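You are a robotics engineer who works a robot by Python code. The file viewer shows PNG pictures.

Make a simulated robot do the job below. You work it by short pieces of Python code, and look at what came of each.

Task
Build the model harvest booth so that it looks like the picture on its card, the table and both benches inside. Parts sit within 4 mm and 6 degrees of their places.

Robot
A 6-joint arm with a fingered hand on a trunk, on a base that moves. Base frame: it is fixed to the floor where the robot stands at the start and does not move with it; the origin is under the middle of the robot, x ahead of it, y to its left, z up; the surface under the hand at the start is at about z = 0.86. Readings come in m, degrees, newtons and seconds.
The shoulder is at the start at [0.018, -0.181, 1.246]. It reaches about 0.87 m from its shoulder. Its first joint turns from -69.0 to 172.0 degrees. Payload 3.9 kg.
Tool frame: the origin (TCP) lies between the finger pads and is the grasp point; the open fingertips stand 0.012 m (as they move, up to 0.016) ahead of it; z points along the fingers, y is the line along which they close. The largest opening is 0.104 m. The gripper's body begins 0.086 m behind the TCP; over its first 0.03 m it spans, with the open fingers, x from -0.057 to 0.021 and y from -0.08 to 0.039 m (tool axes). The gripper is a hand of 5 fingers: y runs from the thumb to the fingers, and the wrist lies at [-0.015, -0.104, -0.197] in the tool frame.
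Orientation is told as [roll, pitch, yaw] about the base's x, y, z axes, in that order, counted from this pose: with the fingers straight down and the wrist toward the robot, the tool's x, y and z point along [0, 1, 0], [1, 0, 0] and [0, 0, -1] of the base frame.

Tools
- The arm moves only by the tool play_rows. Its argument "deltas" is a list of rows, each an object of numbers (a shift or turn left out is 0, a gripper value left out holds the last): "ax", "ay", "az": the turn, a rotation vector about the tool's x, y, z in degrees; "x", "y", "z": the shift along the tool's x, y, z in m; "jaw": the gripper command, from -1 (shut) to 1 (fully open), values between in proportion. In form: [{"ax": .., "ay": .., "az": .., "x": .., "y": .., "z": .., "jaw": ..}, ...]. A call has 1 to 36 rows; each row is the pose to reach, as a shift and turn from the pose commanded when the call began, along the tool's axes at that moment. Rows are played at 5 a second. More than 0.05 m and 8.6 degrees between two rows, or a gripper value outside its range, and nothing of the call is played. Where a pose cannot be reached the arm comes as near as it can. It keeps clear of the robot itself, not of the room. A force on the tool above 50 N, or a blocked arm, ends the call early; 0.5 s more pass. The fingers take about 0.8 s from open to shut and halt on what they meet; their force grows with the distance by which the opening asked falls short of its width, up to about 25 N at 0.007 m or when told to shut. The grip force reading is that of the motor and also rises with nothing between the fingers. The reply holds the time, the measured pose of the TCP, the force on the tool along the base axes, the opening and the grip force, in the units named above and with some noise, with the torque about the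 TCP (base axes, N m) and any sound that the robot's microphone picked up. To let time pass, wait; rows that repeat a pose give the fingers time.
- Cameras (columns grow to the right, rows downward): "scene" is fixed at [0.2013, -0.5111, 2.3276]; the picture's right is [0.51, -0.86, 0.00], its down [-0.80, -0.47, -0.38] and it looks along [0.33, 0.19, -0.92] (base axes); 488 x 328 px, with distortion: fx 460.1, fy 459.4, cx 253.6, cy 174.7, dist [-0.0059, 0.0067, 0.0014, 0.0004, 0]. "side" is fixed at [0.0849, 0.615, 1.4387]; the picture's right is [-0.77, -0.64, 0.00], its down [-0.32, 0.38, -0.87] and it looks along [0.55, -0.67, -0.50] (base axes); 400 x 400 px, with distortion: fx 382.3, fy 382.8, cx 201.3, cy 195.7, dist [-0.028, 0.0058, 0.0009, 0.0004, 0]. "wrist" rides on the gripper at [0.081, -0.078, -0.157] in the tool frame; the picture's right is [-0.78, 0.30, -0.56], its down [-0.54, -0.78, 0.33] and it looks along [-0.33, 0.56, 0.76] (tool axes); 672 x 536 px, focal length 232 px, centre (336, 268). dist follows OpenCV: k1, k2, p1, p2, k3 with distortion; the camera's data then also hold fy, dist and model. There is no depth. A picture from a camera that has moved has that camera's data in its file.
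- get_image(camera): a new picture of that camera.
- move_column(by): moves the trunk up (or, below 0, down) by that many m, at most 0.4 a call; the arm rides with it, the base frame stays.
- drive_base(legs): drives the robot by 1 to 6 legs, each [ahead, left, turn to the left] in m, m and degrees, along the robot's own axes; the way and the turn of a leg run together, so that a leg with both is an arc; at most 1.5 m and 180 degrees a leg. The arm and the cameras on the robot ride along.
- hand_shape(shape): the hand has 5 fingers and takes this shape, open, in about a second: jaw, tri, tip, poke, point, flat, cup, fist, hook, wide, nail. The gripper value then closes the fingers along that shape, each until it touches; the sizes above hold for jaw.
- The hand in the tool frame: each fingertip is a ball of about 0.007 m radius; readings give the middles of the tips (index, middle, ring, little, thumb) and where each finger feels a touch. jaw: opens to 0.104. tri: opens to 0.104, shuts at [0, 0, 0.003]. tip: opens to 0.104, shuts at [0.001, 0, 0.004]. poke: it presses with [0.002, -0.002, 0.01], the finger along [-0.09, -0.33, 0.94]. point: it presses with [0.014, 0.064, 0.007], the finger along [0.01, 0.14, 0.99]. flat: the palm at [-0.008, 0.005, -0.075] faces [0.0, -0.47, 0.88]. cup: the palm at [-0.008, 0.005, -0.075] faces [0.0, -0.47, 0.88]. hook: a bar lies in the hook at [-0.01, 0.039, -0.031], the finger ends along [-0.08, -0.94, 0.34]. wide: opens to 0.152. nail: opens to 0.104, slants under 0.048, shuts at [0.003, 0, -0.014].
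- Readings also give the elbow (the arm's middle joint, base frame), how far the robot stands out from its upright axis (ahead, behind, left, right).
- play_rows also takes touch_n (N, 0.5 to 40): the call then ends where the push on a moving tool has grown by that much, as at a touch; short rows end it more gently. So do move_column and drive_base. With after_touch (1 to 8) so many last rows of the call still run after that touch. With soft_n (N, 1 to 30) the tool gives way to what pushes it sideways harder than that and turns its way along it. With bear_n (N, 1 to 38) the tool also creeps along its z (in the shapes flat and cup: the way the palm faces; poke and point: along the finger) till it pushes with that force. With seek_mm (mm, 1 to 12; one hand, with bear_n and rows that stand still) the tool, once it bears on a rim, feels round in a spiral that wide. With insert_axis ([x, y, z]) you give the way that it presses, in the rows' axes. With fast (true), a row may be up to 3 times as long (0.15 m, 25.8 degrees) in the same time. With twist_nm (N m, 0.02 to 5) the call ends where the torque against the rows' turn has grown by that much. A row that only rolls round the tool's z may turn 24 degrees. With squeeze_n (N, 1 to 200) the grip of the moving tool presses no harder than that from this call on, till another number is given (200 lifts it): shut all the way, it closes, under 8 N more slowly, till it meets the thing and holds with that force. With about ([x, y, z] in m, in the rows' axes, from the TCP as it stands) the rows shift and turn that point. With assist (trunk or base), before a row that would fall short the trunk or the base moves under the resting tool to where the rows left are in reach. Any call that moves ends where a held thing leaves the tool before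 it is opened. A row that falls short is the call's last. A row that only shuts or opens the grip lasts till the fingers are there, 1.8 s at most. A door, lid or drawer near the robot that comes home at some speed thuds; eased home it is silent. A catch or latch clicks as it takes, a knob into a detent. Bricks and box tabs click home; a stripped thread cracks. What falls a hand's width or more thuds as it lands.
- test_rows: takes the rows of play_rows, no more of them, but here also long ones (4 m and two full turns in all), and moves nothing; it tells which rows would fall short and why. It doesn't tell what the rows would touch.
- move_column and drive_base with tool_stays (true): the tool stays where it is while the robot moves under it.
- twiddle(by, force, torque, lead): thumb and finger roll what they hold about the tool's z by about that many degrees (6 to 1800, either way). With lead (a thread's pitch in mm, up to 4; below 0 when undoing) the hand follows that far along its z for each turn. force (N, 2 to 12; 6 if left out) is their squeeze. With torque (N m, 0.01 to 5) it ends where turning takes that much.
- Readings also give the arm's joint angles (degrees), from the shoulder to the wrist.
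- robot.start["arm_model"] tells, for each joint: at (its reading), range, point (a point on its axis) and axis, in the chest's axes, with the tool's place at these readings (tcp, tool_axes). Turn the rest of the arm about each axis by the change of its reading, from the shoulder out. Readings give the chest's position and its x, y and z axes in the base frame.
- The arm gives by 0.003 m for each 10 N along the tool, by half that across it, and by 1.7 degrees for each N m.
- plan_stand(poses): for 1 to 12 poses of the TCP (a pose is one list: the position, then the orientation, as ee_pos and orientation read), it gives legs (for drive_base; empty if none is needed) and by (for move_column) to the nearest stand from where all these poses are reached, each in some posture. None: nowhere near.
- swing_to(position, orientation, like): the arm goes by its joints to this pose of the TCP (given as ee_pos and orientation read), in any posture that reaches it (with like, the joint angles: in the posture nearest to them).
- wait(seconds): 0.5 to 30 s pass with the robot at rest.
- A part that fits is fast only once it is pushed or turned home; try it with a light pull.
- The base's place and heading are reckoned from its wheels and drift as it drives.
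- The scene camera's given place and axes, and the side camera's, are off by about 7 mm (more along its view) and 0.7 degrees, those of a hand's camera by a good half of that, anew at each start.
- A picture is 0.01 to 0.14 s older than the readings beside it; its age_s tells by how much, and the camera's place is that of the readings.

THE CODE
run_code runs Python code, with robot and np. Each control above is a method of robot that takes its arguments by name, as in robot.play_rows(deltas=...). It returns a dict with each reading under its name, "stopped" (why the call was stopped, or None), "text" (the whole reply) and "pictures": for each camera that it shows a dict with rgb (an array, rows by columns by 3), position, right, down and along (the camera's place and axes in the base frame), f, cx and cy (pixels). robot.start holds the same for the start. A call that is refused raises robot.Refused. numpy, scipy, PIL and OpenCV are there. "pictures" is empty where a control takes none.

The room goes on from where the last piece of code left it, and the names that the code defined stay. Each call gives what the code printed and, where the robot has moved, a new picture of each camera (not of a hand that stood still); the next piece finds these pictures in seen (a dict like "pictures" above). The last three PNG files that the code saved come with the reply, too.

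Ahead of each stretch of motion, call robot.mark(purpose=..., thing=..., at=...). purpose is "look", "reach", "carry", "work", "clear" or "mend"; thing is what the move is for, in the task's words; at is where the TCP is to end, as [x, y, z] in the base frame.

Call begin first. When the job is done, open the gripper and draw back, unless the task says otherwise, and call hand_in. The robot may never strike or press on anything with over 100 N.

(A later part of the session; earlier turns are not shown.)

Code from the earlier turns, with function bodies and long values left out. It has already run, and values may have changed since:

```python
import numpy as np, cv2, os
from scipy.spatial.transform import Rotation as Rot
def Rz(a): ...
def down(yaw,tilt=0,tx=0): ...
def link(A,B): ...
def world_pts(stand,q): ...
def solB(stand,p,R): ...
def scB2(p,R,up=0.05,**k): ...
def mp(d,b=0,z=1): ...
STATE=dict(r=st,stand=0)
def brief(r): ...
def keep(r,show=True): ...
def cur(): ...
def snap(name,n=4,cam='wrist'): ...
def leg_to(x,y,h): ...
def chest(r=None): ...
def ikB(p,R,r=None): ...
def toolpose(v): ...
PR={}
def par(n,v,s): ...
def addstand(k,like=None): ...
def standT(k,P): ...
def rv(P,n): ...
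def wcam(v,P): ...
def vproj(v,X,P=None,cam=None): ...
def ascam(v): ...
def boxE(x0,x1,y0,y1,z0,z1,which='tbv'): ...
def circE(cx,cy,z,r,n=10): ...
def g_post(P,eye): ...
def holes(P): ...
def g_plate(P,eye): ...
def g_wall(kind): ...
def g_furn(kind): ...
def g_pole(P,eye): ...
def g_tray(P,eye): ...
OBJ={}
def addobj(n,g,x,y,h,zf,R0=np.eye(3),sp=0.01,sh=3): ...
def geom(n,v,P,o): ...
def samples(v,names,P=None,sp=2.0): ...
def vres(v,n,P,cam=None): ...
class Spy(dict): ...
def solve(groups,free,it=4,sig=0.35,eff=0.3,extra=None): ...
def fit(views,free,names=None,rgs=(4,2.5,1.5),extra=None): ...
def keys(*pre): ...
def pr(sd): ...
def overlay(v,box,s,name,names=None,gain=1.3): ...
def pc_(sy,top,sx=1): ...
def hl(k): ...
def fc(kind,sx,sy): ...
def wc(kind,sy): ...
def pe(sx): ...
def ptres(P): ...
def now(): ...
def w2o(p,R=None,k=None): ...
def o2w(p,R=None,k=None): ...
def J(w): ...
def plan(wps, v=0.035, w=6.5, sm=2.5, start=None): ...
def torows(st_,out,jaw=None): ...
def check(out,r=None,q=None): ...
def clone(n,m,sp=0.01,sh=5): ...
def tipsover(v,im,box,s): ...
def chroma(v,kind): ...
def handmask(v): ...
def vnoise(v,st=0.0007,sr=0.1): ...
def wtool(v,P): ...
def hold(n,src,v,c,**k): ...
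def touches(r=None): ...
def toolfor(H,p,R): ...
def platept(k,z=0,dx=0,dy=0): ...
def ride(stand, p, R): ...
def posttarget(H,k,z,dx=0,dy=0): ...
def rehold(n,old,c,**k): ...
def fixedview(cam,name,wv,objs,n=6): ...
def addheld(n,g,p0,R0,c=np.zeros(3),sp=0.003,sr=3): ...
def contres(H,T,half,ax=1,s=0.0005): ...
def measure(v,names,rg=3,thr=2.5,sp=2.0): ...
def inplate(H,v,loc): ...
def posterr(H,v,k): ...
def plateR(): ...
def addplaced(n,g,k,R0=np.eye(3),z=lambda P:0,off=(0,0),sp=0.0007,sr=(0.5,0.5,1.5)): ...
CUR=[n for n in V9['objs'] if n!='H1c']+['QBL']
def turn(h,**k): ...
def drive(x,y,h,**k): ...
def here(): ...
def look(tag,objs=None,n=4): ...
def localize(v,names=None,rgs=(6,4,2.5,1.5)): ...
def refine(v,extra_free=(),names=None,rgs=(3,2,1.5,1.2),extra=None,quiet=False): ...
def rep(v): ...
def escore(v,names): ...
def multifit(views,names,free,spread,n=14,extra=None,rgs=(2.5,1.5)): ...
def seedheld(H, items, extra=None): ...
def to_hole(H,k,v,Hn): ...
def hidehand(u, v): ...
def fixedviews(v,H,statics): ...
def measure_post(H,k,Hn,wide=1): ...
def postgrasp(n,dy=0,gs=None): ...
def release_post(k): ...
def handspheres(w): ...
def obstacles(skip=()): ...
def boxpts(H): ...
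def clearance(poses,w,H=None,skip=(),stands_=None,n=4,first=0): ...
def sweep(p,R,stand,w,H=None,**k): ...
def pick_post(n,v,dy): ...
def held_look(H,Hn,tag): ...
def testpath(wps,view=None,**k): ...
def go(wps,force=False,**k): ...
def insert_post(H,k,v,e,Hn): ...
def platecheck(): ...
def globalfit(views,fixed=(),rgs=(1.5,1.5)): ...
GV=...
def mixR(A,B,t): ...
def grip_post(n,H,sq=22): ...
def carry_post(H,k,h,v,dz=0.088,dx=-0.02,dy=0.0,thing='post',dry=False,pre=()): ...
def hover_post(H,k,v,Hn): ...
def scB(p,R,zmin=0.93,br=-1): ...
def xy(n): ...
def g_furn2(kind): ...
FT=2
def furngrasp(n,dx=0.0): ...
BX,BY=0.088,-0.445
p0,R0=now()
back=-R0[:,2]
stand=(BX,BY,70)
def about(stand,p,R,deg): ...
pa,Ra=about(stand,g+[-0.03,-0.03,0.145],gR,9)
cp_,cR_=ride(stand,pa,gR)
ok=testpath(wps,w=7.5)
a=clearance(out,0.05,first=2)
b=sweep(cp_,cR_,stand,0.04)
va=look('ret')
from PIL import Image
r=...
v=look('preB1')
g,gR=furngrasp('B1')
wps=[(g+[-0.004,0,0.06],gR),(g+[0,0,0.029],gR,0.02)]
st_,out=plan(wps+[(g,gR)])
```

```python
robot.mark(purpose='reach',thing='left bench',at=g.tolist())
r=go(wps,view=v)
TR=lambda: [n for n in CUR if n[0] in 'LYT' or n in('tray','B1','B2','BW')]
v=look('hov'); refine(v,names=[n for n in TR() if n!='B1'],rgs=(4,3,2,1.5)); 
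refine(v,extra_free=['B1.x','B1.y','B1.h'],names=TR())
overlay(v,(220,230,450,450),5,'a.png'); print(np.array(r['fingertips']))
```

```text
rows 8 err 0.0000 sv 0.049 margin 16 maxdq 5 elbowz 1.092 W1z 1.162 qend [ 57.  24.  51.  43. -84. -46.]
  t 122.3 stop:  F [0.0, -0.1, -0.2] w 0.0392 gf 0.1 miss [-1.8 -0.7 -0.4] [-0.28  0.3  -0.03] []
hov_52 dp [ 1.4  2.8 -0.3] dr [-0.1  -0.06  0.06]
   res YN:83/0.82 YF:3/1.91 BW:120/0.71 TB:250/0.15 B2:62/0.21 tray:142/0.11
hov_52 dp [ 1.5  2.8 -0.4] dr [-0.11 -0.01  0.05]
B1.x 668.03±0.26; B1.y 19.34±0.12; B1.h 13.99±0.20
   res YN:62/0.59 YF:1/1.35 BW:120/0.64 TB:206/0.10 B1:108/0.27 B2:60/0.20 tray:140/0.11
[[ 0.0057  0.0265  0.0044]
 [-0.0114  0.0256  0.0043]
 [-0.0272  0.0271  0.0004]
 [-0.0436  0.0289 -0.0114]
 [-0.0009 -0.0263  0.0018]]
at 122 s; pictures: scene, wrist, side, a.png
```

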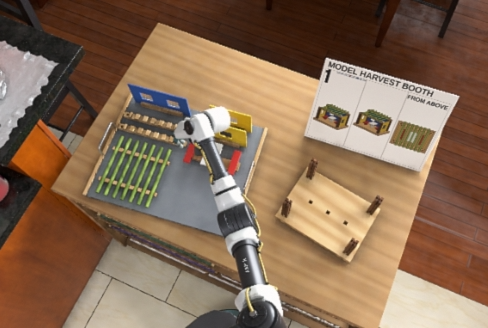

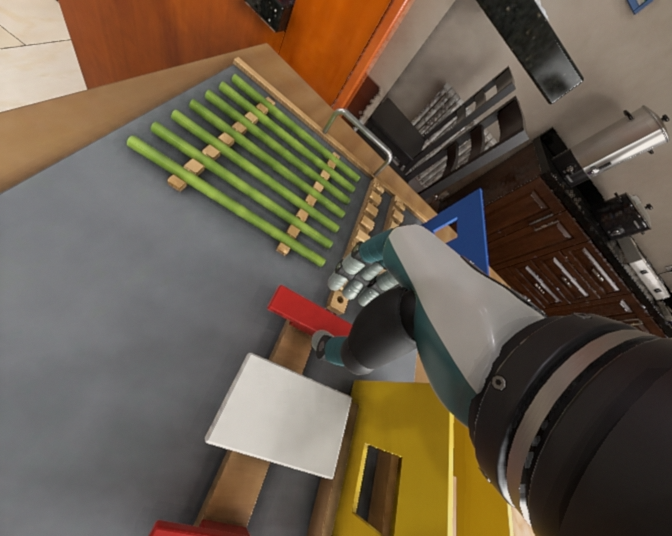

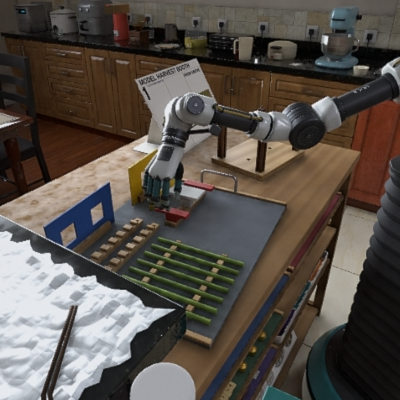

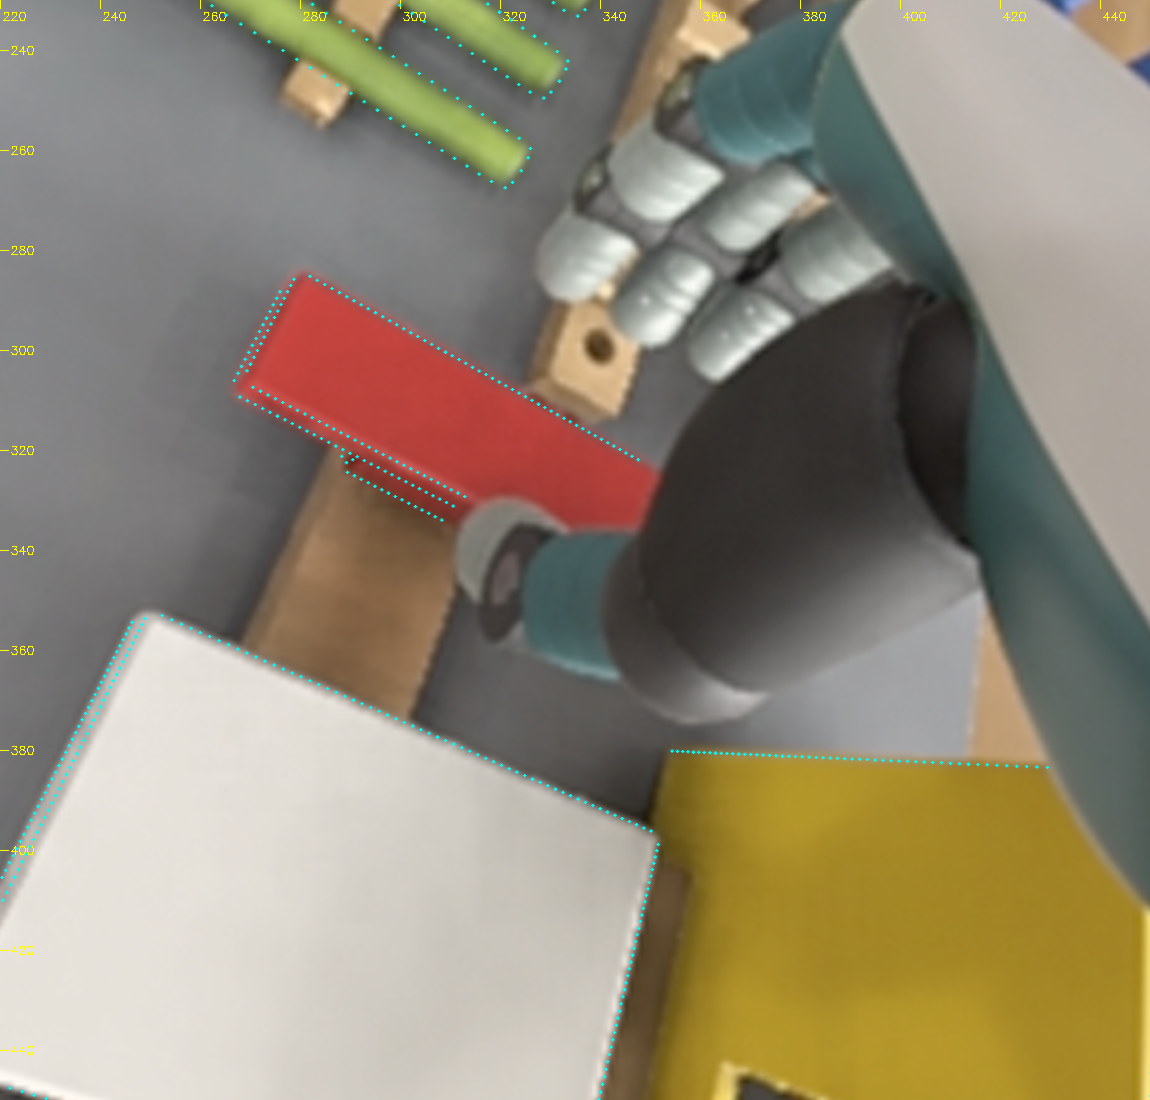

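```python
def furngrasp(n,dx=0.0,dy=0.0012):
    p,R=OBJ[n]['pose'](PR); g=p+R@[dx,dy,0]; g[2]+=-0.0038+0.0032
    return w2o(g,down(PR[n+'.h']+90,FT))
g,gR=furngrasp('B1')
r=go([(g+[0,0,0.022],gR,0.005),(g,gR,0.005)],sm=1,view=v,touch_n=3)
print(touches()); assert r['stopped'] is None
v=look('low'); refine(v,names=TR(),quiet=True); p,R=wtool(v,PR); a,B=OBJ['B1']['pose'](PR); print('bench in tool',(R.T@(a-p)*1e3).round(1))
assert abs((R.T@(a-p))[2]-0.0006*-1)<0.002
r=keep(robot.play_rows(deltas=[dict(jaw=-1)],squeeze_n=14),False); T=touches(); print('grip',r['gripper_width'],r['grasp_force'],r['ft_force'],T); print(np.array(r['fingertips']))
v=look('grip'); refine(v,names=[n for n in TR() if n!='B1'],quiet=True); overlay(v,(240,230,420,400),6,'a.png')
```

```text
rows 7 err 0.0000 sv 0.041 margin 32 maxdq 4 elbowz 1.098 W1z 1.135 qend [ 57.  23.  45.  43. -80. -50.]
  t 124.2 stop:  F [-1.2, 0.3, 0.0] w 0.0392 gf 0.1 miss [-1.5 -4.3  0.9] [ 0.4   0.07 -0.16] []
[None, None, None, None, None]
low_53 dp [1.9 2.1 0.4] dr [-0.17 -0.01  0.06]
bench in tool [-0.   1.1  0.7]
grip 0.0171 13.8 [-1.3, 2.3, 0.4] [[0.0062, 0.0099, 0.0047], [-0.0112, 0.0101, 0.0049], [-0.0264, 0.0092, 0.0007], None, [0.0, -0.0145, 0.0025]]
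[[ 0.0061  0.0153  0.0048]
 [-0.0111  0.0151  0.0041]
 [-0.029   0.0149  0.0002]
 [-0.0429  0.0114 -0.0126]
 [ 0.0001 -0.0199  0.0031]]
grip_54 dp [1.9 2.  0.5] dr [-0.16 -0.03  0.06]
at 126 s; pictures: scene, wrist, side, a.png
```

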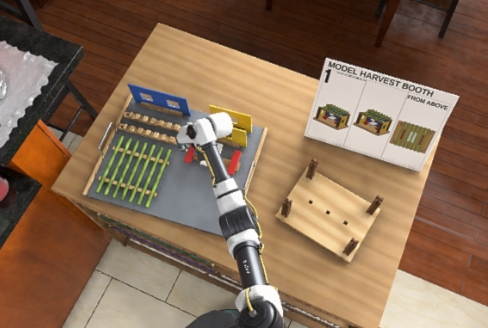

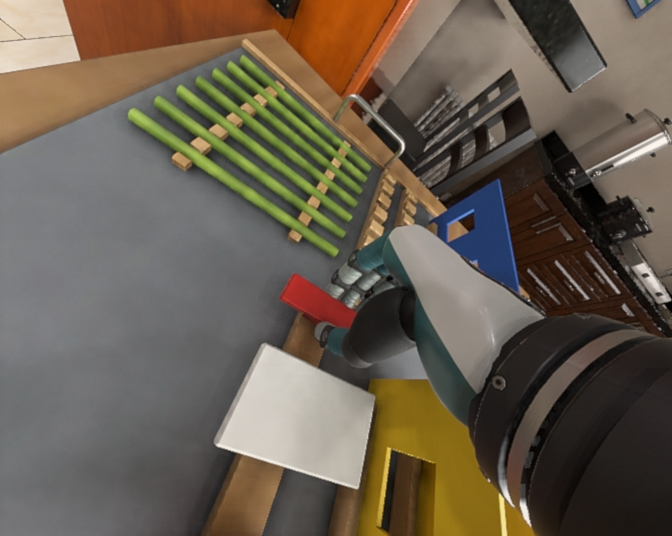

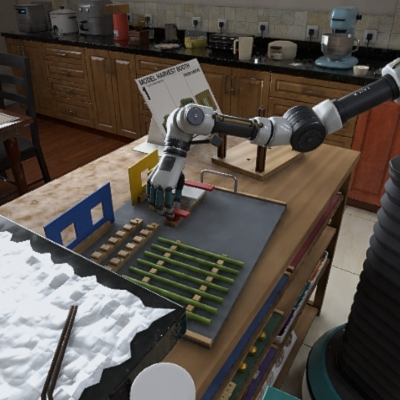

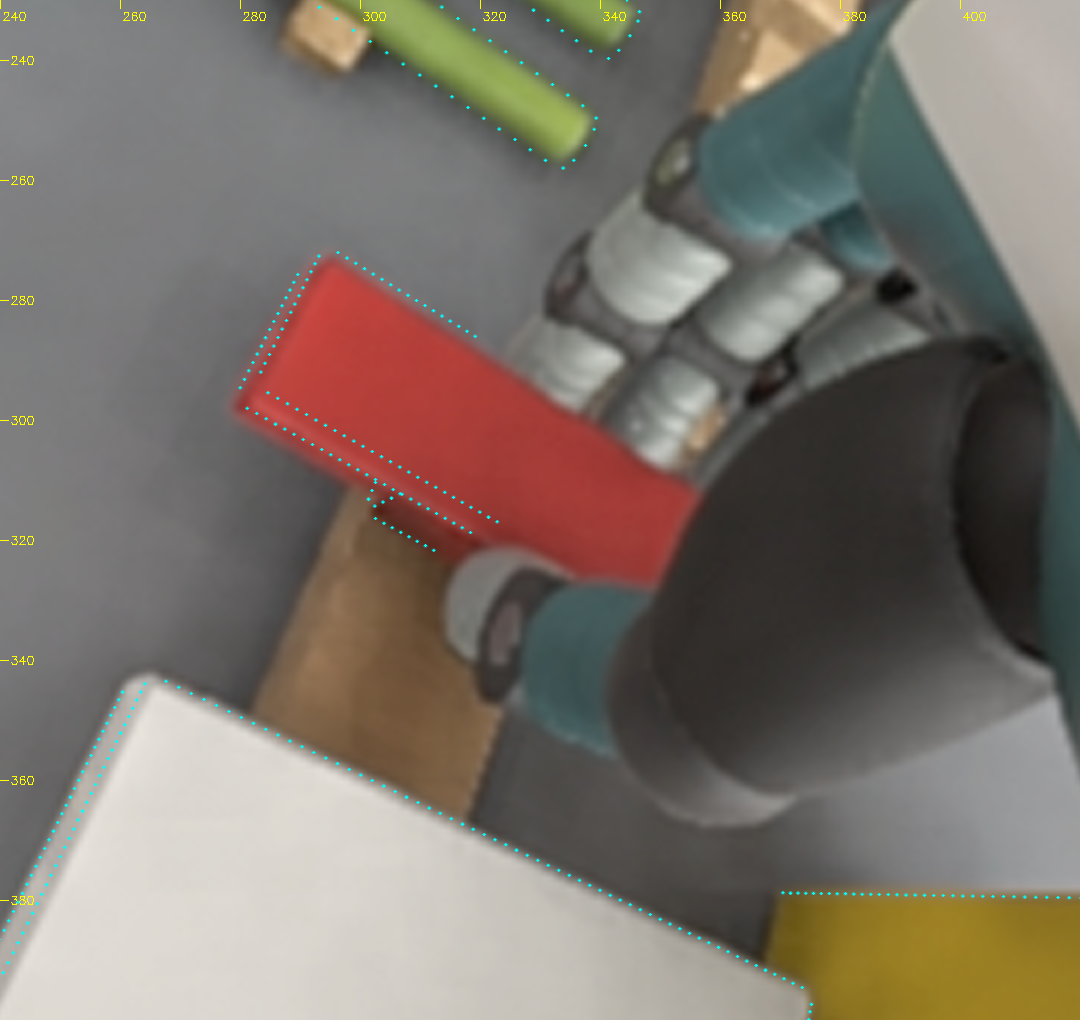

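```python
CUR.remove('B1'); hold('HB','B1',v,np.array([0,0,-0.004])); v['objs']=[n for n in v['objs'] if n!='B1']+['HB']
multifit([v],['HB'],keys('HB'),dict(x=.001,y=.0015,z=.0007,rx=3,ry=1,rz=1.5),extra=contres('HB',T,0)); rep(v)
overlay(v,(260,250,380,350),9,'a.png',names=['HB'],gain=1.6)
def furntarget(H,k,kind,z,dx=0,dy=0): return w2o(*toolfor(H,platept(k,z+PR[kind+'.H'],dx,dy),Rz(PR['plate.h'])))
print(holes(PR))
for h in (30,34,38,42,46,50):
    s=(*here(),h); print(h,solB(s,*furntarget('HB','ML','ben',0)),solB(s,*furntarget('HB','ML','ben',0.17)))
print([k for k in PR if k.endswith('.H')])
```

```text
score 3.61 HB.x 0.71±0.30; HB.rx -7.16±0.55; HB.y -3.61±0.39; HB.ry 0.02±1.29; HB.z -1.81±0.92; HB.rz 1.33±0.59
   res YN:38/0.36 BW:146/0.59 TB:264/0.17 tray:133/0.10 HB:74/0.20
{'BL': (np.float64(0.08008703292154871), np.float64(0.11509032704277176)), 'BR': (np.float64(0.08008703292154871), np.float64(-0.11509032704277176)), 'FL': (np.float64(-0.08008703292154871), np.float64(0.11509032704277176)), 'FR': (np.float64(-0.08008703292154871), np.float64(-0.11509032704277176)), 'ML': (0, np.float64(0.06617390669492836)), 'MC': (0, 0), 'MR': (0, np.float64(-0.06617390669492836))}
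30 (array([  40.8945,   19.543 ,    0.    ,   77.7763,   45.0707, -102.3253,  -51.8212]), np.float64(0.08300189962864188), np.float64(12.674650740702248)) None
34 (array([  36.3725,   26.326 ,    0.    ,   82.5029,   50.9969, -100.6394,  -47.7954]), np.float64(0.08131667911707587), np.float64(14.360562911584395)) None
38 (array([ 31.0782,  33.9389,   0.    ,  86.8024,  57.6403, -97.3558, -43.6417]), np.float64(0.07660185226692467), np.float64(17.644232729781038)) None
42 (array([ 24.6154,  42.6392,   0.    ,  90.6436,  65.06  , -91.9735, -39.5651]), np.float64(0.0688520690657249), np.float64(23.02648568508981)) (array([  42.3779,   48.0776,    0.    ,   96.2448,   73.7514, -109.9309,  -26.8186]), np.float64(0.05974471068385129), np.float64(5.069098059638748))
46 (array([ 16.2579,  52.9416,   0.    ,  94.0066,  73.5714, -83.6512, -35.8442]), np.float64(0.057545311130590276), np.float64(31.348799220061537)) (array([  33.9829,   60.975 ,    0.    ,   99.2797,   83.7264, -100.2262,  -24.0074]), np.float64(0.04547720506099981), np.float64(14.773843021874043))
50 (array([  4.2041,  66.3765,   0.    ,  96.8274,  84.5567, -70.3584, -33.0816]), np.float64(0.040476271093204536), np.float64(44.64155264006058)) None
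['wall.H', 'tab.H', 'ben.H']
at 126 s; pictures: a.png
```

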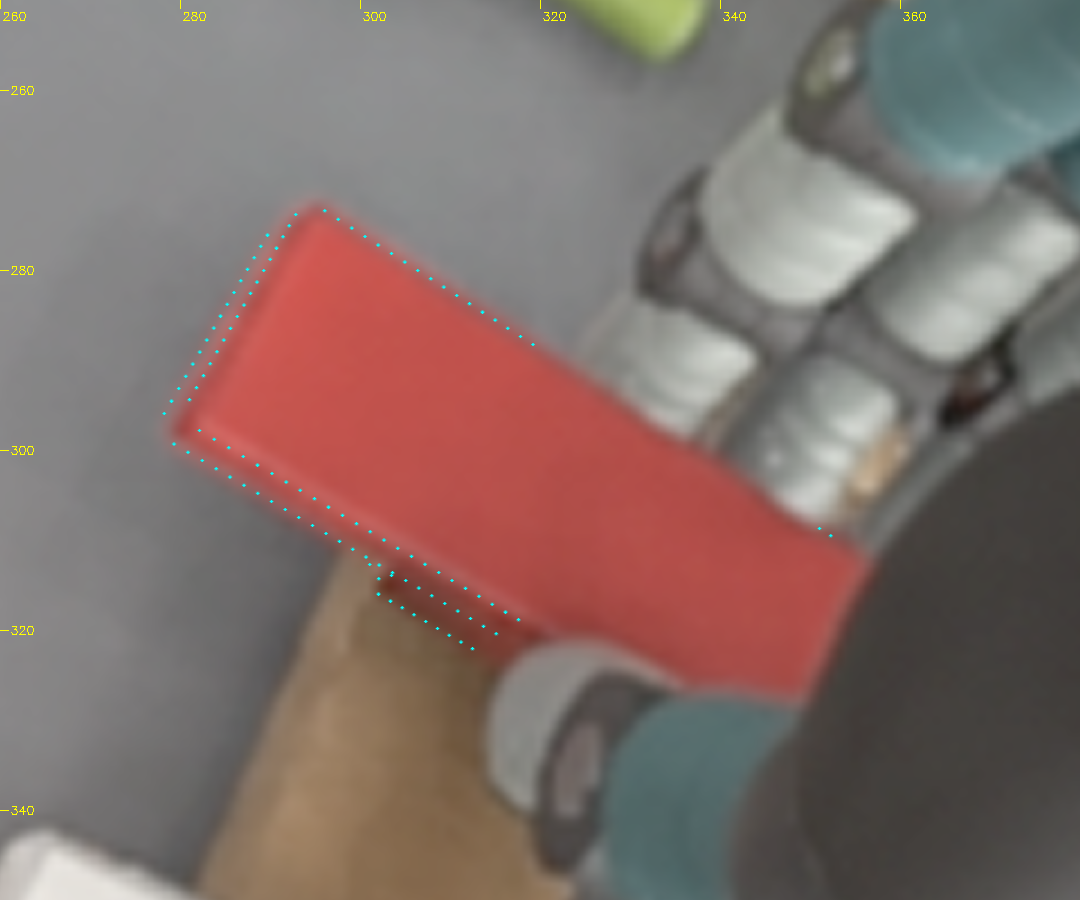

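```python
def carry_furn(H,k,kind,h,dz,dy0=0.0,dx=0.0,dy=0.0,thing='bench',dry=False,pre=(),w=0.023):
    stand=(*here(),h); pp,RR=furntarget(H,k,kind,dz,dx,dy); cp_,cR_=ride(stand,pp,RR); p0,R0=now()
    print(solB(stand,pp,RR),solB(stand,*furntarget(H,k,kind,0)))
    p1=p0+R0@[0,dy0,0]
    wps=[(p1+[0,0,0.016],R0,0.008),(p1+[-0.01,0,0.07],R0),(cp_,cR_)]
    st_,out=plan(wps,w=7,start=(p1,R0)); a=clearance(out,w,H,first=3); b=sweep(cp_,cR_,stand,w,H); check(out)
    rows=torows((p0,R0),out); pre=list(pre)+([dict(y=dy0*0.6),dict(y=dy0)] if abs(dy0)>0.001 else [])
    t=robot.test_rows(deltas=pre+rows)['text'].split('\nfingertips')[0]; print(t)
    if dry: return
    assert min(a,b)>0.012 and t.startswith('every')
    robot.mark(purpose='carry',thing=thing,at=furntarget(H,k,kind,0)[0].tolist())
    r=keep(robot.play_rows(deltas=pre+rows),False); STATE['pred']=None; print(r['stopped'],r['ft_force'],touches())
    assert r['stopped'] is None and touches()[4] is not None
    u=look('car'); GV.append(u); return u
sv_=dict(PR); PR['HB.rx']=0; PR['HB.rz']=0
for h,dz in ((38,0.11),(38,0.13),(40,0.14)):
    print('--',h,dz)
    try: carry_furn('HB','ML','ben',h,dz,dy0=0.0036,dry=True)
    except Exception as e: print(e)
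```

```text
-- 38 0.11
(array([ 35.438 ,  44.0307,   0.    ,  95.2703,  73.0086, -98.4799, -32.2751]), np.float64(0.06668928069437065), np.float64(16.520149378256818)) (array([ 26.5756,  39.0628,   0.    ,  88.9924,  67.1601, -88.7017, -42.4691]), np.float64(0.07448771153099595), np.float64(26.298315993084273))
   clear: held-TB 28mm@5, hand-TB 30mm@3, held-tray 45mm@3, held-YN 49mm@3
   base gap 0.032   clear: held-QFL 18mm@18, held-QBL 31mm@22, hand-QBL 31mm@23, hand-QFL 51mm@21
rows 10 err 0.0001 sv 0.045 margin 16 maxdq 9 elbowz 1.063 W1z 1.136 qend [ 36.  44.  94.  73. -98. -33.]
every row is in reach
-- 38 0.13
(array([  37.7895,   44.4009,    0.    ,   95.6211,   73.785 , -100.5925,  -30.759 ]), np.float64(0.06594094068862803), np.float64(14.407467572831948)) (array([ 26.5756,  39.0628,   0.    ,  88.9924,  67.1601, -88.7017, -42.4691]), np.float64(0.07448771153099595), np.float64(26.298315993084273))
   clear: hand-TB 31mm@3, held-TB 34mm@5, held-tray 47mm@3, held-YN 49mm@3
   base gap 0.032   clear: held-QFL 30mm@19, held-QBL 42mm@22, hand-QBL 45mm@23, hand-QFL 58mm@21
rows 10 err 0.0001 sv 0.045 margin 14 maxdq 9 elbowz 1.069 W1z 1.137 qend [  38.   45.   94.   74. -101.  -32.]
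every row is in reach
-- 40 0.14
(array([ 35.5816,  50.0188,   0.    ,  97.3284,  78.2746, -97.8047, -28.5844]), np.float64(0.05975060620599576), np.float64(17.195330844665946)) (array([ 23.1477,  43.533 ,   0.    ,  90.7465,  70.7721, -85.4479, -40.7958]), np.float64(0.07017448122991006), np.float64(29.55208941041684))
   clear: hand-TB 29mm@3, held-TB 33mm@5, held-tray 43mm@3, held-tabletop 48mm@3
   base gap 0.032   clear: held-QFL 37mm@18, held-QBL 48mm@22, hand-QBL 52mm@22, hand-QFL 63mm@20
rows 11 err 0.0000 sv 0.045 margin 15 maxdq 9 elbowz 1.071 W1z 1.136 qend [ 36.  50.  96.  78. -98. -29.]
every row is in reach
at 126 s; pictures: scene, wrist, side
```

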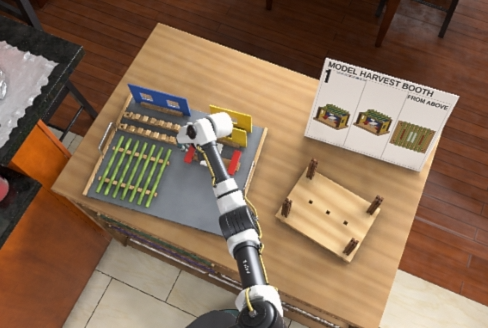

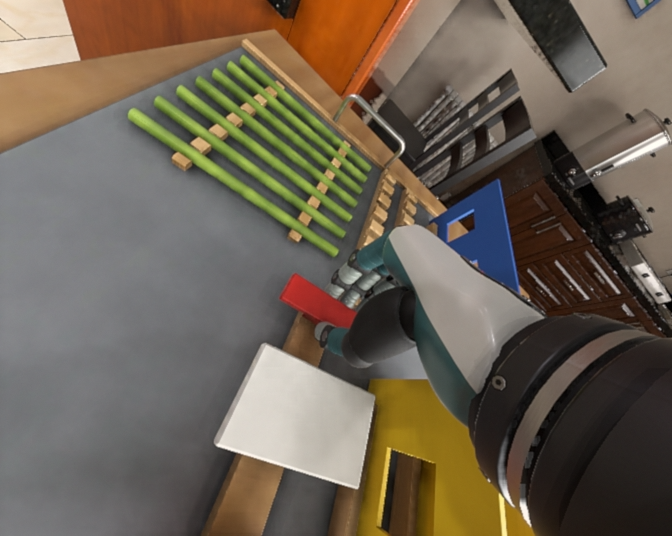

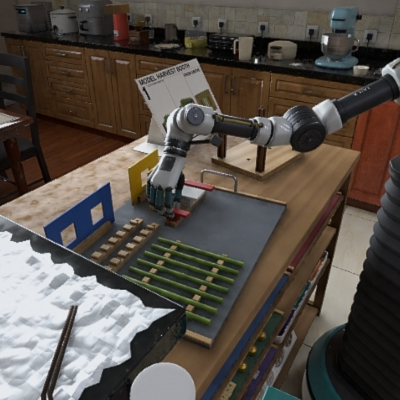

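```python
u=carry_furn('HB','ML','ben',37,0.13,dy0=0.0036)
u['objs']=list(CUR); refine(u,names=['tray','B2','TB','plate','QFL','QBL'],quiet=False)
rehold('HB2','HB',np.array([0,0,-0.004]),sp=0.002,sr=5); u['objs'].append('HB2')
multifit([u],['HB2'],keys('HB2'),dict(x=.001,y=.001,z=.001,rx=4,ry=2,rz=3),n=20,extra=contres('HB2',touches(),0)); rep(u)
overlay(u,(260,250,380,370),9,'a.png',names=['HB2'],gain=1.6); print(np.array(STATE['r']['fingertips']))
```

```text
(array([  39.3497,   41.8489,    0.    ,   94.7662,   71.8329, -102.2542,  -31.5652]), np.float64(0.06851596504692713), np.float64(12.745838445770048)) (array([ 28.1501,  36.9432,   0.    ,  88.0777,  65.4426, -90.1094, -43.3376]), np.float64(0.07634155605884771), np.float64(24.890551842293107))
   clear: hand-TB 30mm@3, held-TB 35mm@5, held-tray 45mm@3, held-YN 49mm@3
   base gap 0.032   clear: held-QFL 30mm@19, held-QBL 42mm@22, hand-QBL 44mm@23, hand-QFL 58mm@21
rows 10 err 0.0000 sv 0.045 margin 13 maxdq 9 elbowz 1.068 W1z 1.136 qend [  40.   42.   93.   72. -102.  -32.]
every row is in reach
None [1.1, 0.5, 0.9] [[0.0064, 0.0104, 0.0054], [-0.0112, 0.0091, 0.0041], [-0.027, 0.0078, 0.0008], None, [0.0, -0.0149, 0.0021]]
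car_55 dp [ 0.8  2.4 -0.6] dr [ 0.02 -0.03  0.02]
   res tray:237/0.24 B2:134/0.62 TB:88/0.45
   score 4.25 HB2.x -0.88±0.29; HB2.rx -1.46±0.52; HB2.y 0.12±0.32; HB2.ry -1.54±0.95; HB2.z 0.42±0.76; HB2.rz 2.46±0.64
   res tray:237/0.24 B2:134/0.62 TB:88/0.45 HB2:86/0.32
[[ 0.0065  0.0142  0.0048]
 [-0.0121  0.0139  0.0044]
 [-0.0268  0.0131  0.0005]
 [-0.0436  0.0106 -0.0114]
 [ 0.0001 -0.0199  0.0031]]
at 129 s; pictures: scene, wrist, side, a.png
```

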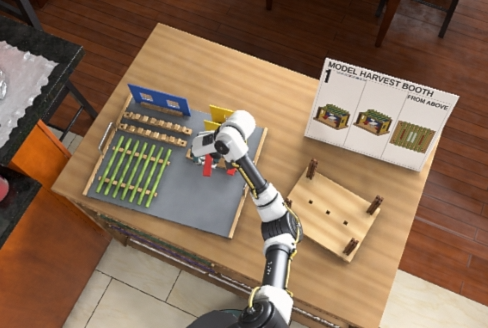

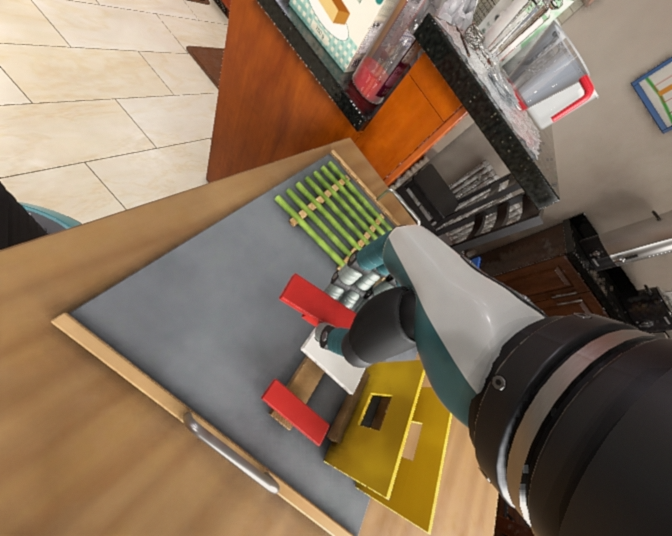

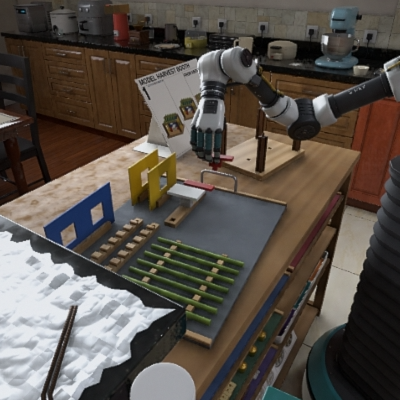

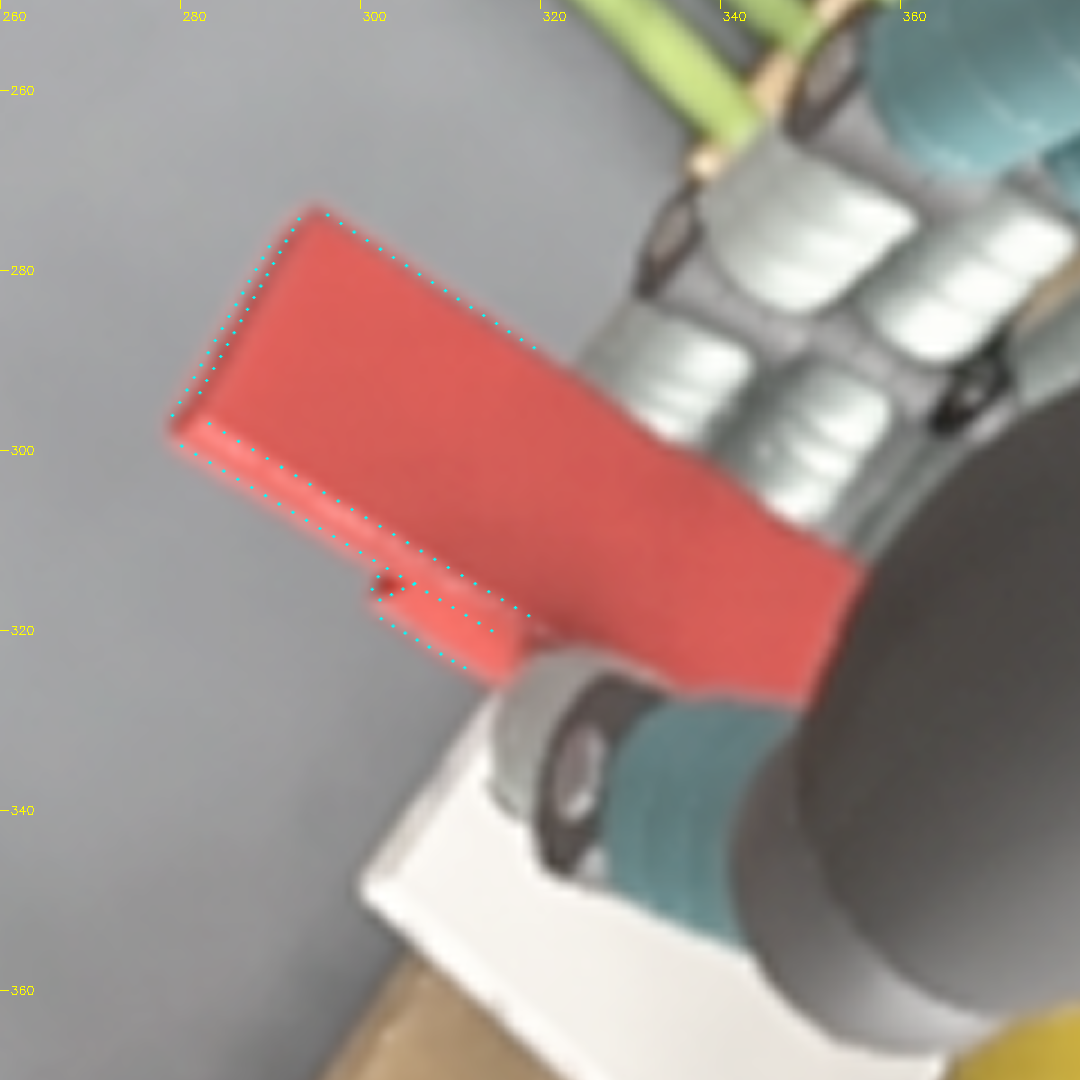

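```python
turn(37)
PLn=lambda:[n for n in CUR if n[0] in 'QT' or n in('plate','B1','B2','tray') or n[:2]=='ZZ']
v=look('pl',CUR+['HB2']); localize(v,PLn())
c=contres('HB2',touches(),0)
F=fixedviews(v,'HB2',['plate']); fit([v]+F,keys('HB2'),names=['HB2'],rgs=(2,1.5,1.2),extra=c); pr({k:0 for k in keys('HB2')}); rep(v)
overlay(v,(200,230,480,500),4,'a.png',gain=1.3)
s=F[0]; cc=vproj(s,OBJ['HB2']['pose'](PR,s)[0][None])[0].round().astype(int); overlay(s,(cc[0]-30,cc[1]-25,cc[0]+30,cc[1]+35),16,'b.png',names=['HB2'],gain=2)
```

```text
stopped: None | clock=131.5 ee_pos=[0.7254, -0.4245, 1.0351] orient=[1.7, -0.3, 86.7] ft_for=[-0.2, 0.5, 0.5] torque=[-0.03, 0.0, 0.0] grippe=0.0159 grasp_=13.9 joint=[40.3, 41.3, 0.0, 94.1, 70.8, -102.9, -31.9] robot=[0.0918, -0.4468, 37.6]
    touch: [[0.0057, 0.01, 0.0048], [-0.0105, 0.0086, 0.0052], [-0.0265, 0.0077, 0.0004], -, [-0.0014, -0.0147, 0.0023]]
st11.x -2.19±1.03; st11.y 10.11±1.01; st11.h 1.08±0.10; v_pl_56.z 0.34±0.10
   res plate:163/0.12 TB:90/0.18 B2:79/0.51 tray:274/0.18 QBR:9/1.27 QFL:117/0.51 QFR:132/0.40
HB2.x -1.10±0.00; HB2.rx -4.78±0.00; HB2.y -0.17±0.00; HB2.ry -2.23±0.00; HB2.z 0.65±0.00; HB2.rz 2.93±0.00
   res plate:163/0.12 TB:90/0.18 B2:79/0.51 tray:274/0.18 QBR:9/1.27 QFL:117/0.51 QFR:132/0.40 HB2:84/0.24
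at 131 s; pictures: scene, wrist, side, a.png, b.png
```

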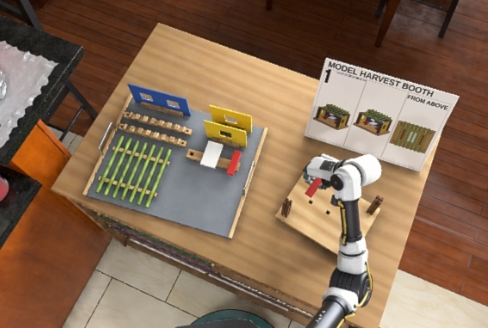

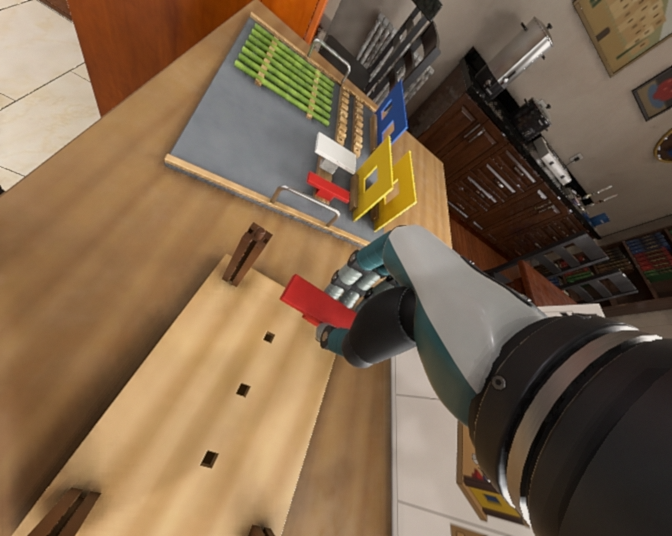

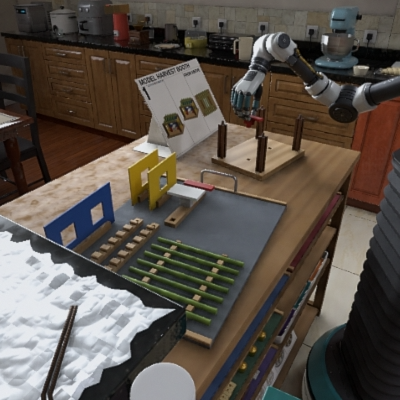

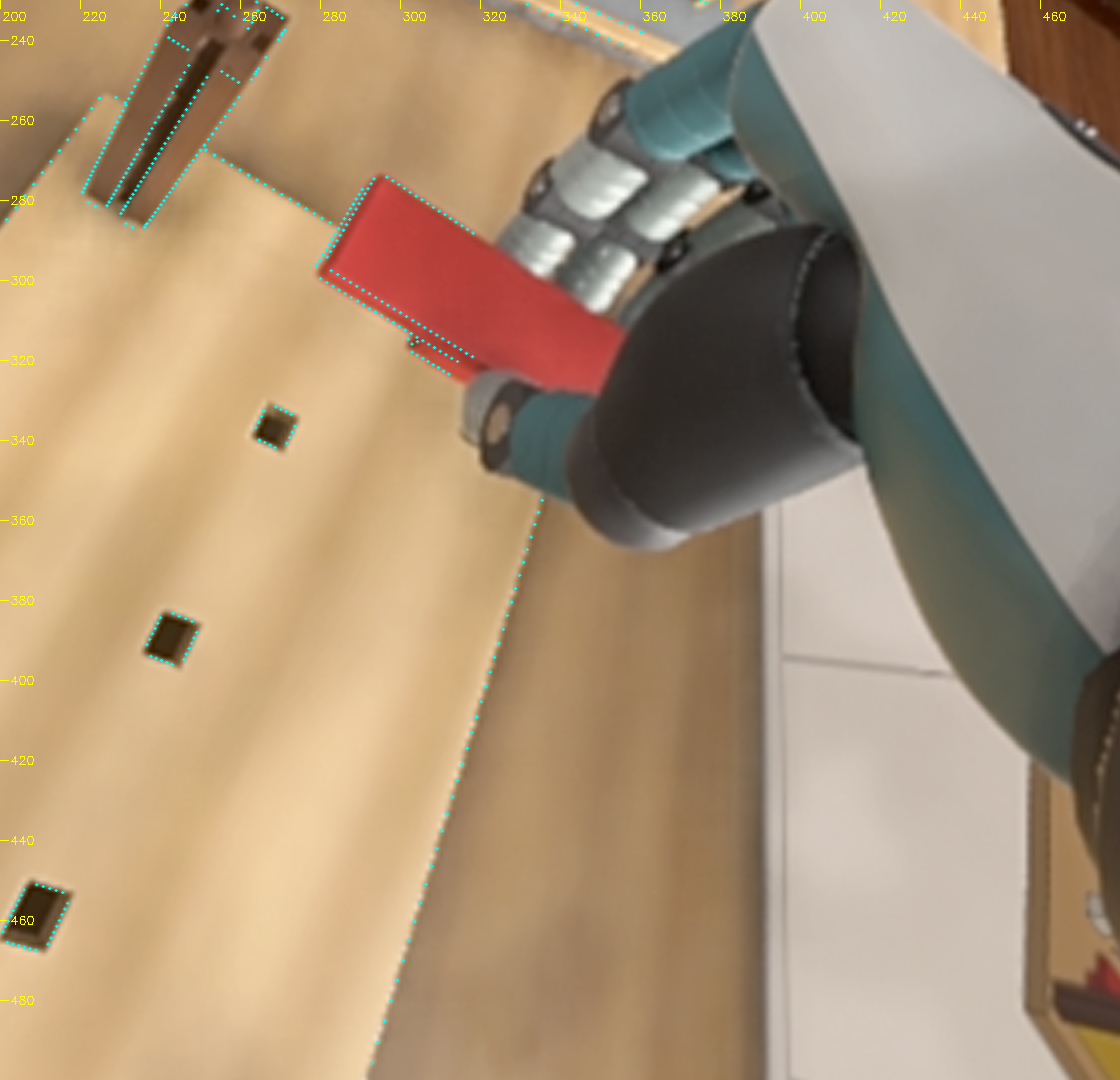

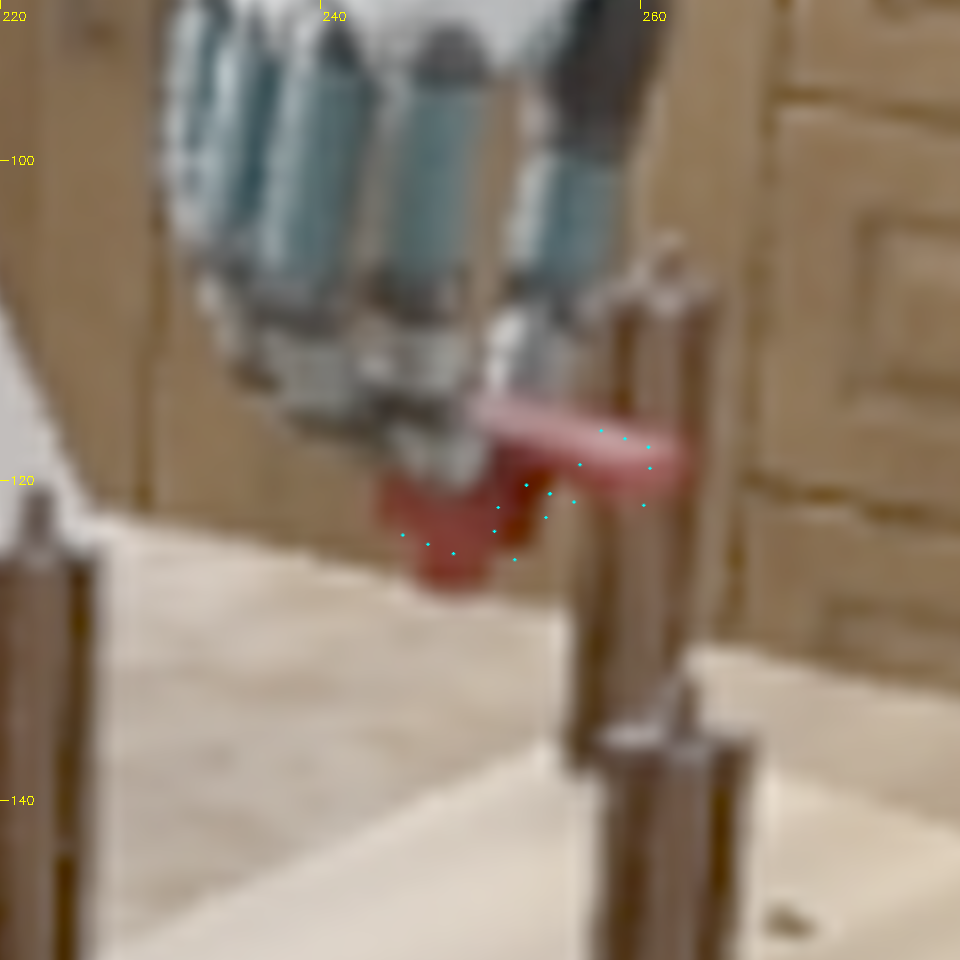

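```python
def furnerr(H,v,k,kind):
    t,R=inplate(H,v,[0,0,-PR[kind+'.H']-0.011]); e=t-[*holes(PR)[k],0]; t2,_=inplate(H,v,[0,0,0])
    print('tip err mm',(e*1e3).round(2),'top err',((t2-[*holes(PR)[k],PR[kind+'.H']])*1e3).round(2),'rot',np.degrees(Rot.from_matrix(R).as_rotvec()).round(2)); return e
def measure_furn(H,k,kind,Hn,wide=1,box=(260,250,380,370)):
    v=look('ov',CUR+[Hn]); rehold(Hn,H,np.array([0,0,-0.004]),sp=0.002,sr=4)
    refine(v,names=['plate']+[n for n in CUR if n[0]=='Q'],quiet=True)
    c=contres(Hn,touches(),0)
    multifit([v],[Hn],keys(Hn),dict(x=.0007,y=.0007,z=.0007,rx=2.5*wide,ry=1.5*wide,rz=2*wide),n=12*wide,extra=c); rep(v)
    e=furnerr(Hn,v,k,kind); print(touches()); overlay(v,box,int(1080/(box[2]-box[0])),'a.png',gain=1.4); return v,e
def hover_furn(H,k,kind,v,Hn,dry=False,w=0.023,**kw):
    tp,tR=furntarget(H,k,kind,0.011+0.005)
    wps=[(tp+[0,0,0.03],tR),(tp,tR,0.012)]
    st_,out=plan(wps+[furntarget(H,k,kind,0.0)],start=w2o(*wtool(v,PR))); a=clearance(out,w,H,skip=('plate',),n=6); check(out)
    if dry: return
    assert a>0.005
    go(wps,v=0.032,w=4,view=v)
    return measure_furn(H,k,kind,Hn,**kw)
v,e=hover_furn('HB2','ML','ben',v,'HB3')
```

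```text
clear: held-tabletop 5mm@7, hand-QBL 10mm@7, hand-tabletop 29mm@7, held-QFL 35mm@2, held-QBL 36mm@1, hand-QFL 51mm@5
rows 8 err 0.0000 sv 0.069 margin 13 maxdq 3 elbowz 1.027 W1z 1.136 qend [ 33.  34.  83.  61. -98. -46.]
rows 8 err 0.0001 sv 0.069 margin 13 maxdq 3 elbowz 1.032 W1z 1.152 qend [  34.   35.   84.   62. -100.  -44.]
  t 133.3 stop:  F [-0.7, -0.2, -0.2] w 0.0159 gf 14.4 miss [ 1.5  0.5 -0.3] [ 0.2  -0.15 -0.02] []
ov_59 dp [-0.7 -0.3  0.3] dr [ 0.12 -0.12  0.01]
   score 3.85 HB3.x -0.16±0.30; HB3.rx 2.53±0.81; HB3.y 0.21±0.36; HB3.ry -0.17±0.95; HB3.z -0.03±0.79; HB3.rz 0.04±0.76
   res plate:160/0.11 QFL:341/0.50 QFR:2/0.67 HB3:79/0.35
tip err mm [ 1.31 -0.86  5.02] top err [ 0.94  0.6  15.99] rot [-2.18 -0.55  0.14]
[[0.0058, 0.0097, 0.0049], [-0.0109, 0.009, 0.0048], [-0.0271, 0.0089, 0.0005], None, [-0.0006, -0.015, 0.0017]]
at 133 s; pictures: scene, wrist, side, a.png
```

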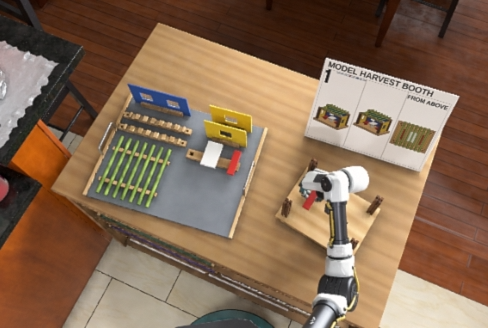

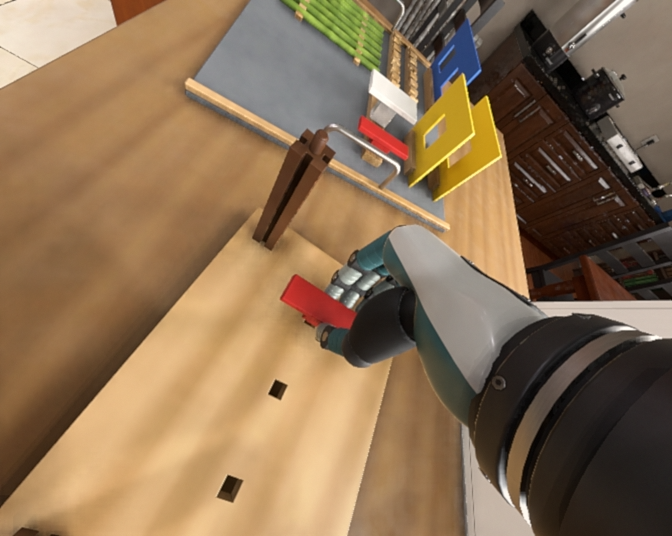

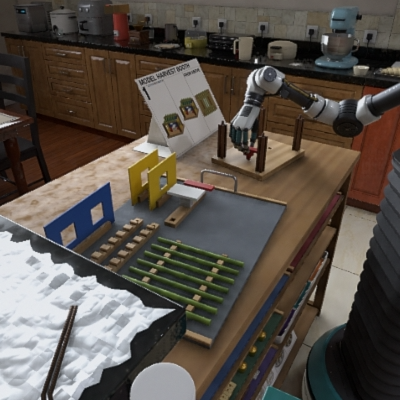

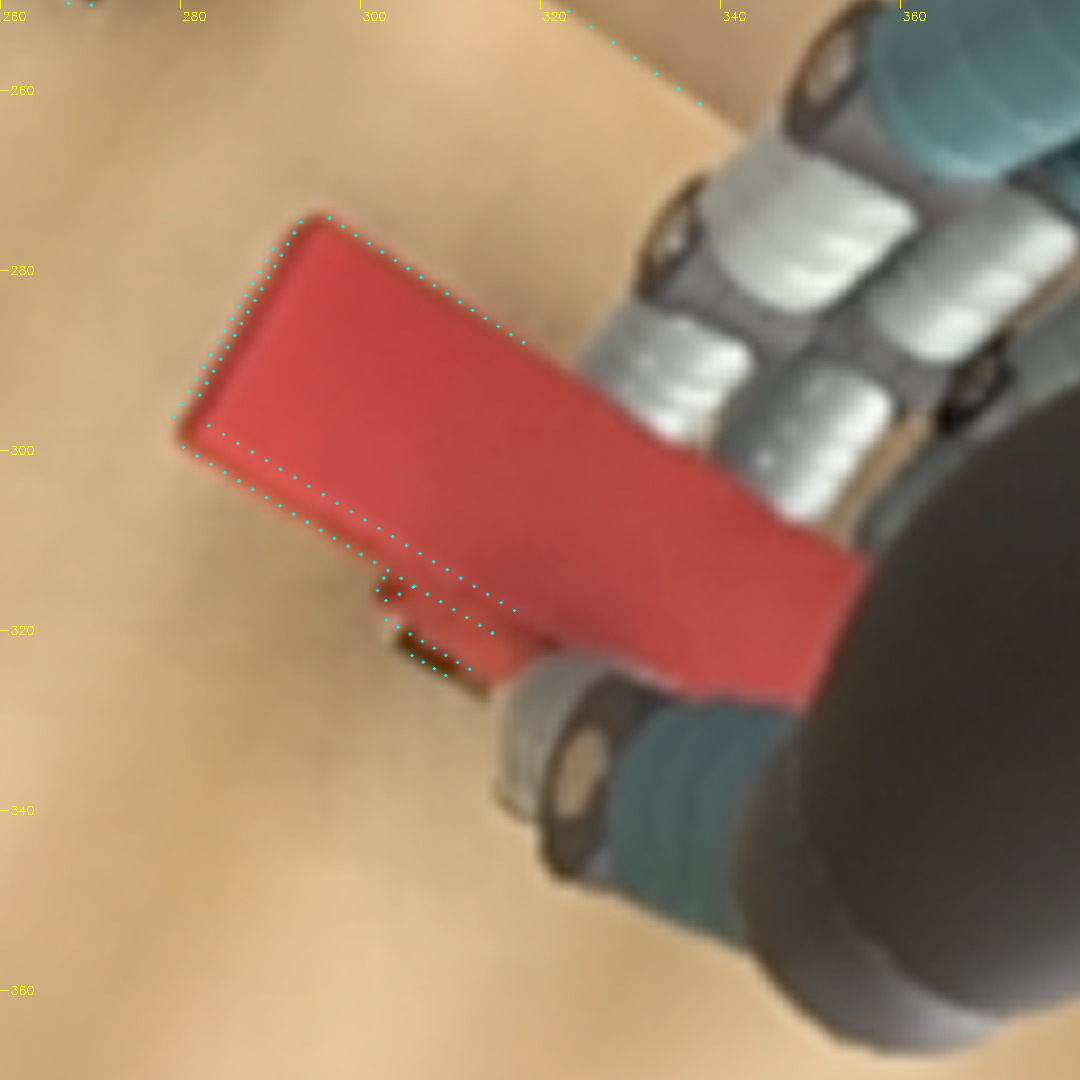

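```python
def insert_furn(H,k,kind,v,e,Hn,**kw):
    p0,R0=w2o(*wtool(v,PR)); d=plateR()@np.array([-e[0],-e[1],0]); h=e[2]
    r=go([(p0+d+[0,0,-max(h-0.002,0.0)],R0,0.002),(p0+d+[0,0,-h-0.011-0.006],R0,0.0035)],sm=0.8,view=v,touch_n=4)
    return measure_furn(H,k,kind,Hn,**kw)
v,e=insert_furn('HB3','ML','ben',v,np.array([1.2,-0.7,5.0])*1e-3,'HB4')
```

```text
rows 8 err 0.0000 sv 0.074 margin 16 maxdq 1 elbowz 1.025 W1z 1.130 qend [ 33.  34.  83.  61. -97. -47.]
  t 134.8 stop: stopped in row 5: the force on the tool changed by as much as was aske F [0.0, -0.4, 0.6] w 0.0158 gf 13.7 miss [-0.3  0.  17.5] [-0.21  0.17 -0.09] []
ov_60 dp [-0.7  0.1  0.2] dr [ 0.17 -0.19  0.05]
   score 3.79 HB4.x 0.11±0.30; HB4.rx -3.10±0.80; HB4.y -0.14±0.37; HB4.ry 0.12±1.11; HB4.z 0.20±0.85; HB4.rz -0.18±0.68
   res plate:162/0.11 QBL:1/0.84 QFL:385/0.47 HB4:81/0.22
tip err mm [-1.13  1.6   0.5 ] top err [-1.32  1.   11.49] rot [ 0.88 -0.29  0.05]
[[0.006, 0.0098, 0.0053], [-0.0107, 0.009, 0.0057], [-0.0272, 0.0074, 0.0008], None, [-0.0009, -0.0148, 0.0013]]
at 135 s; pictures: scene, wrist, side, a.png
```

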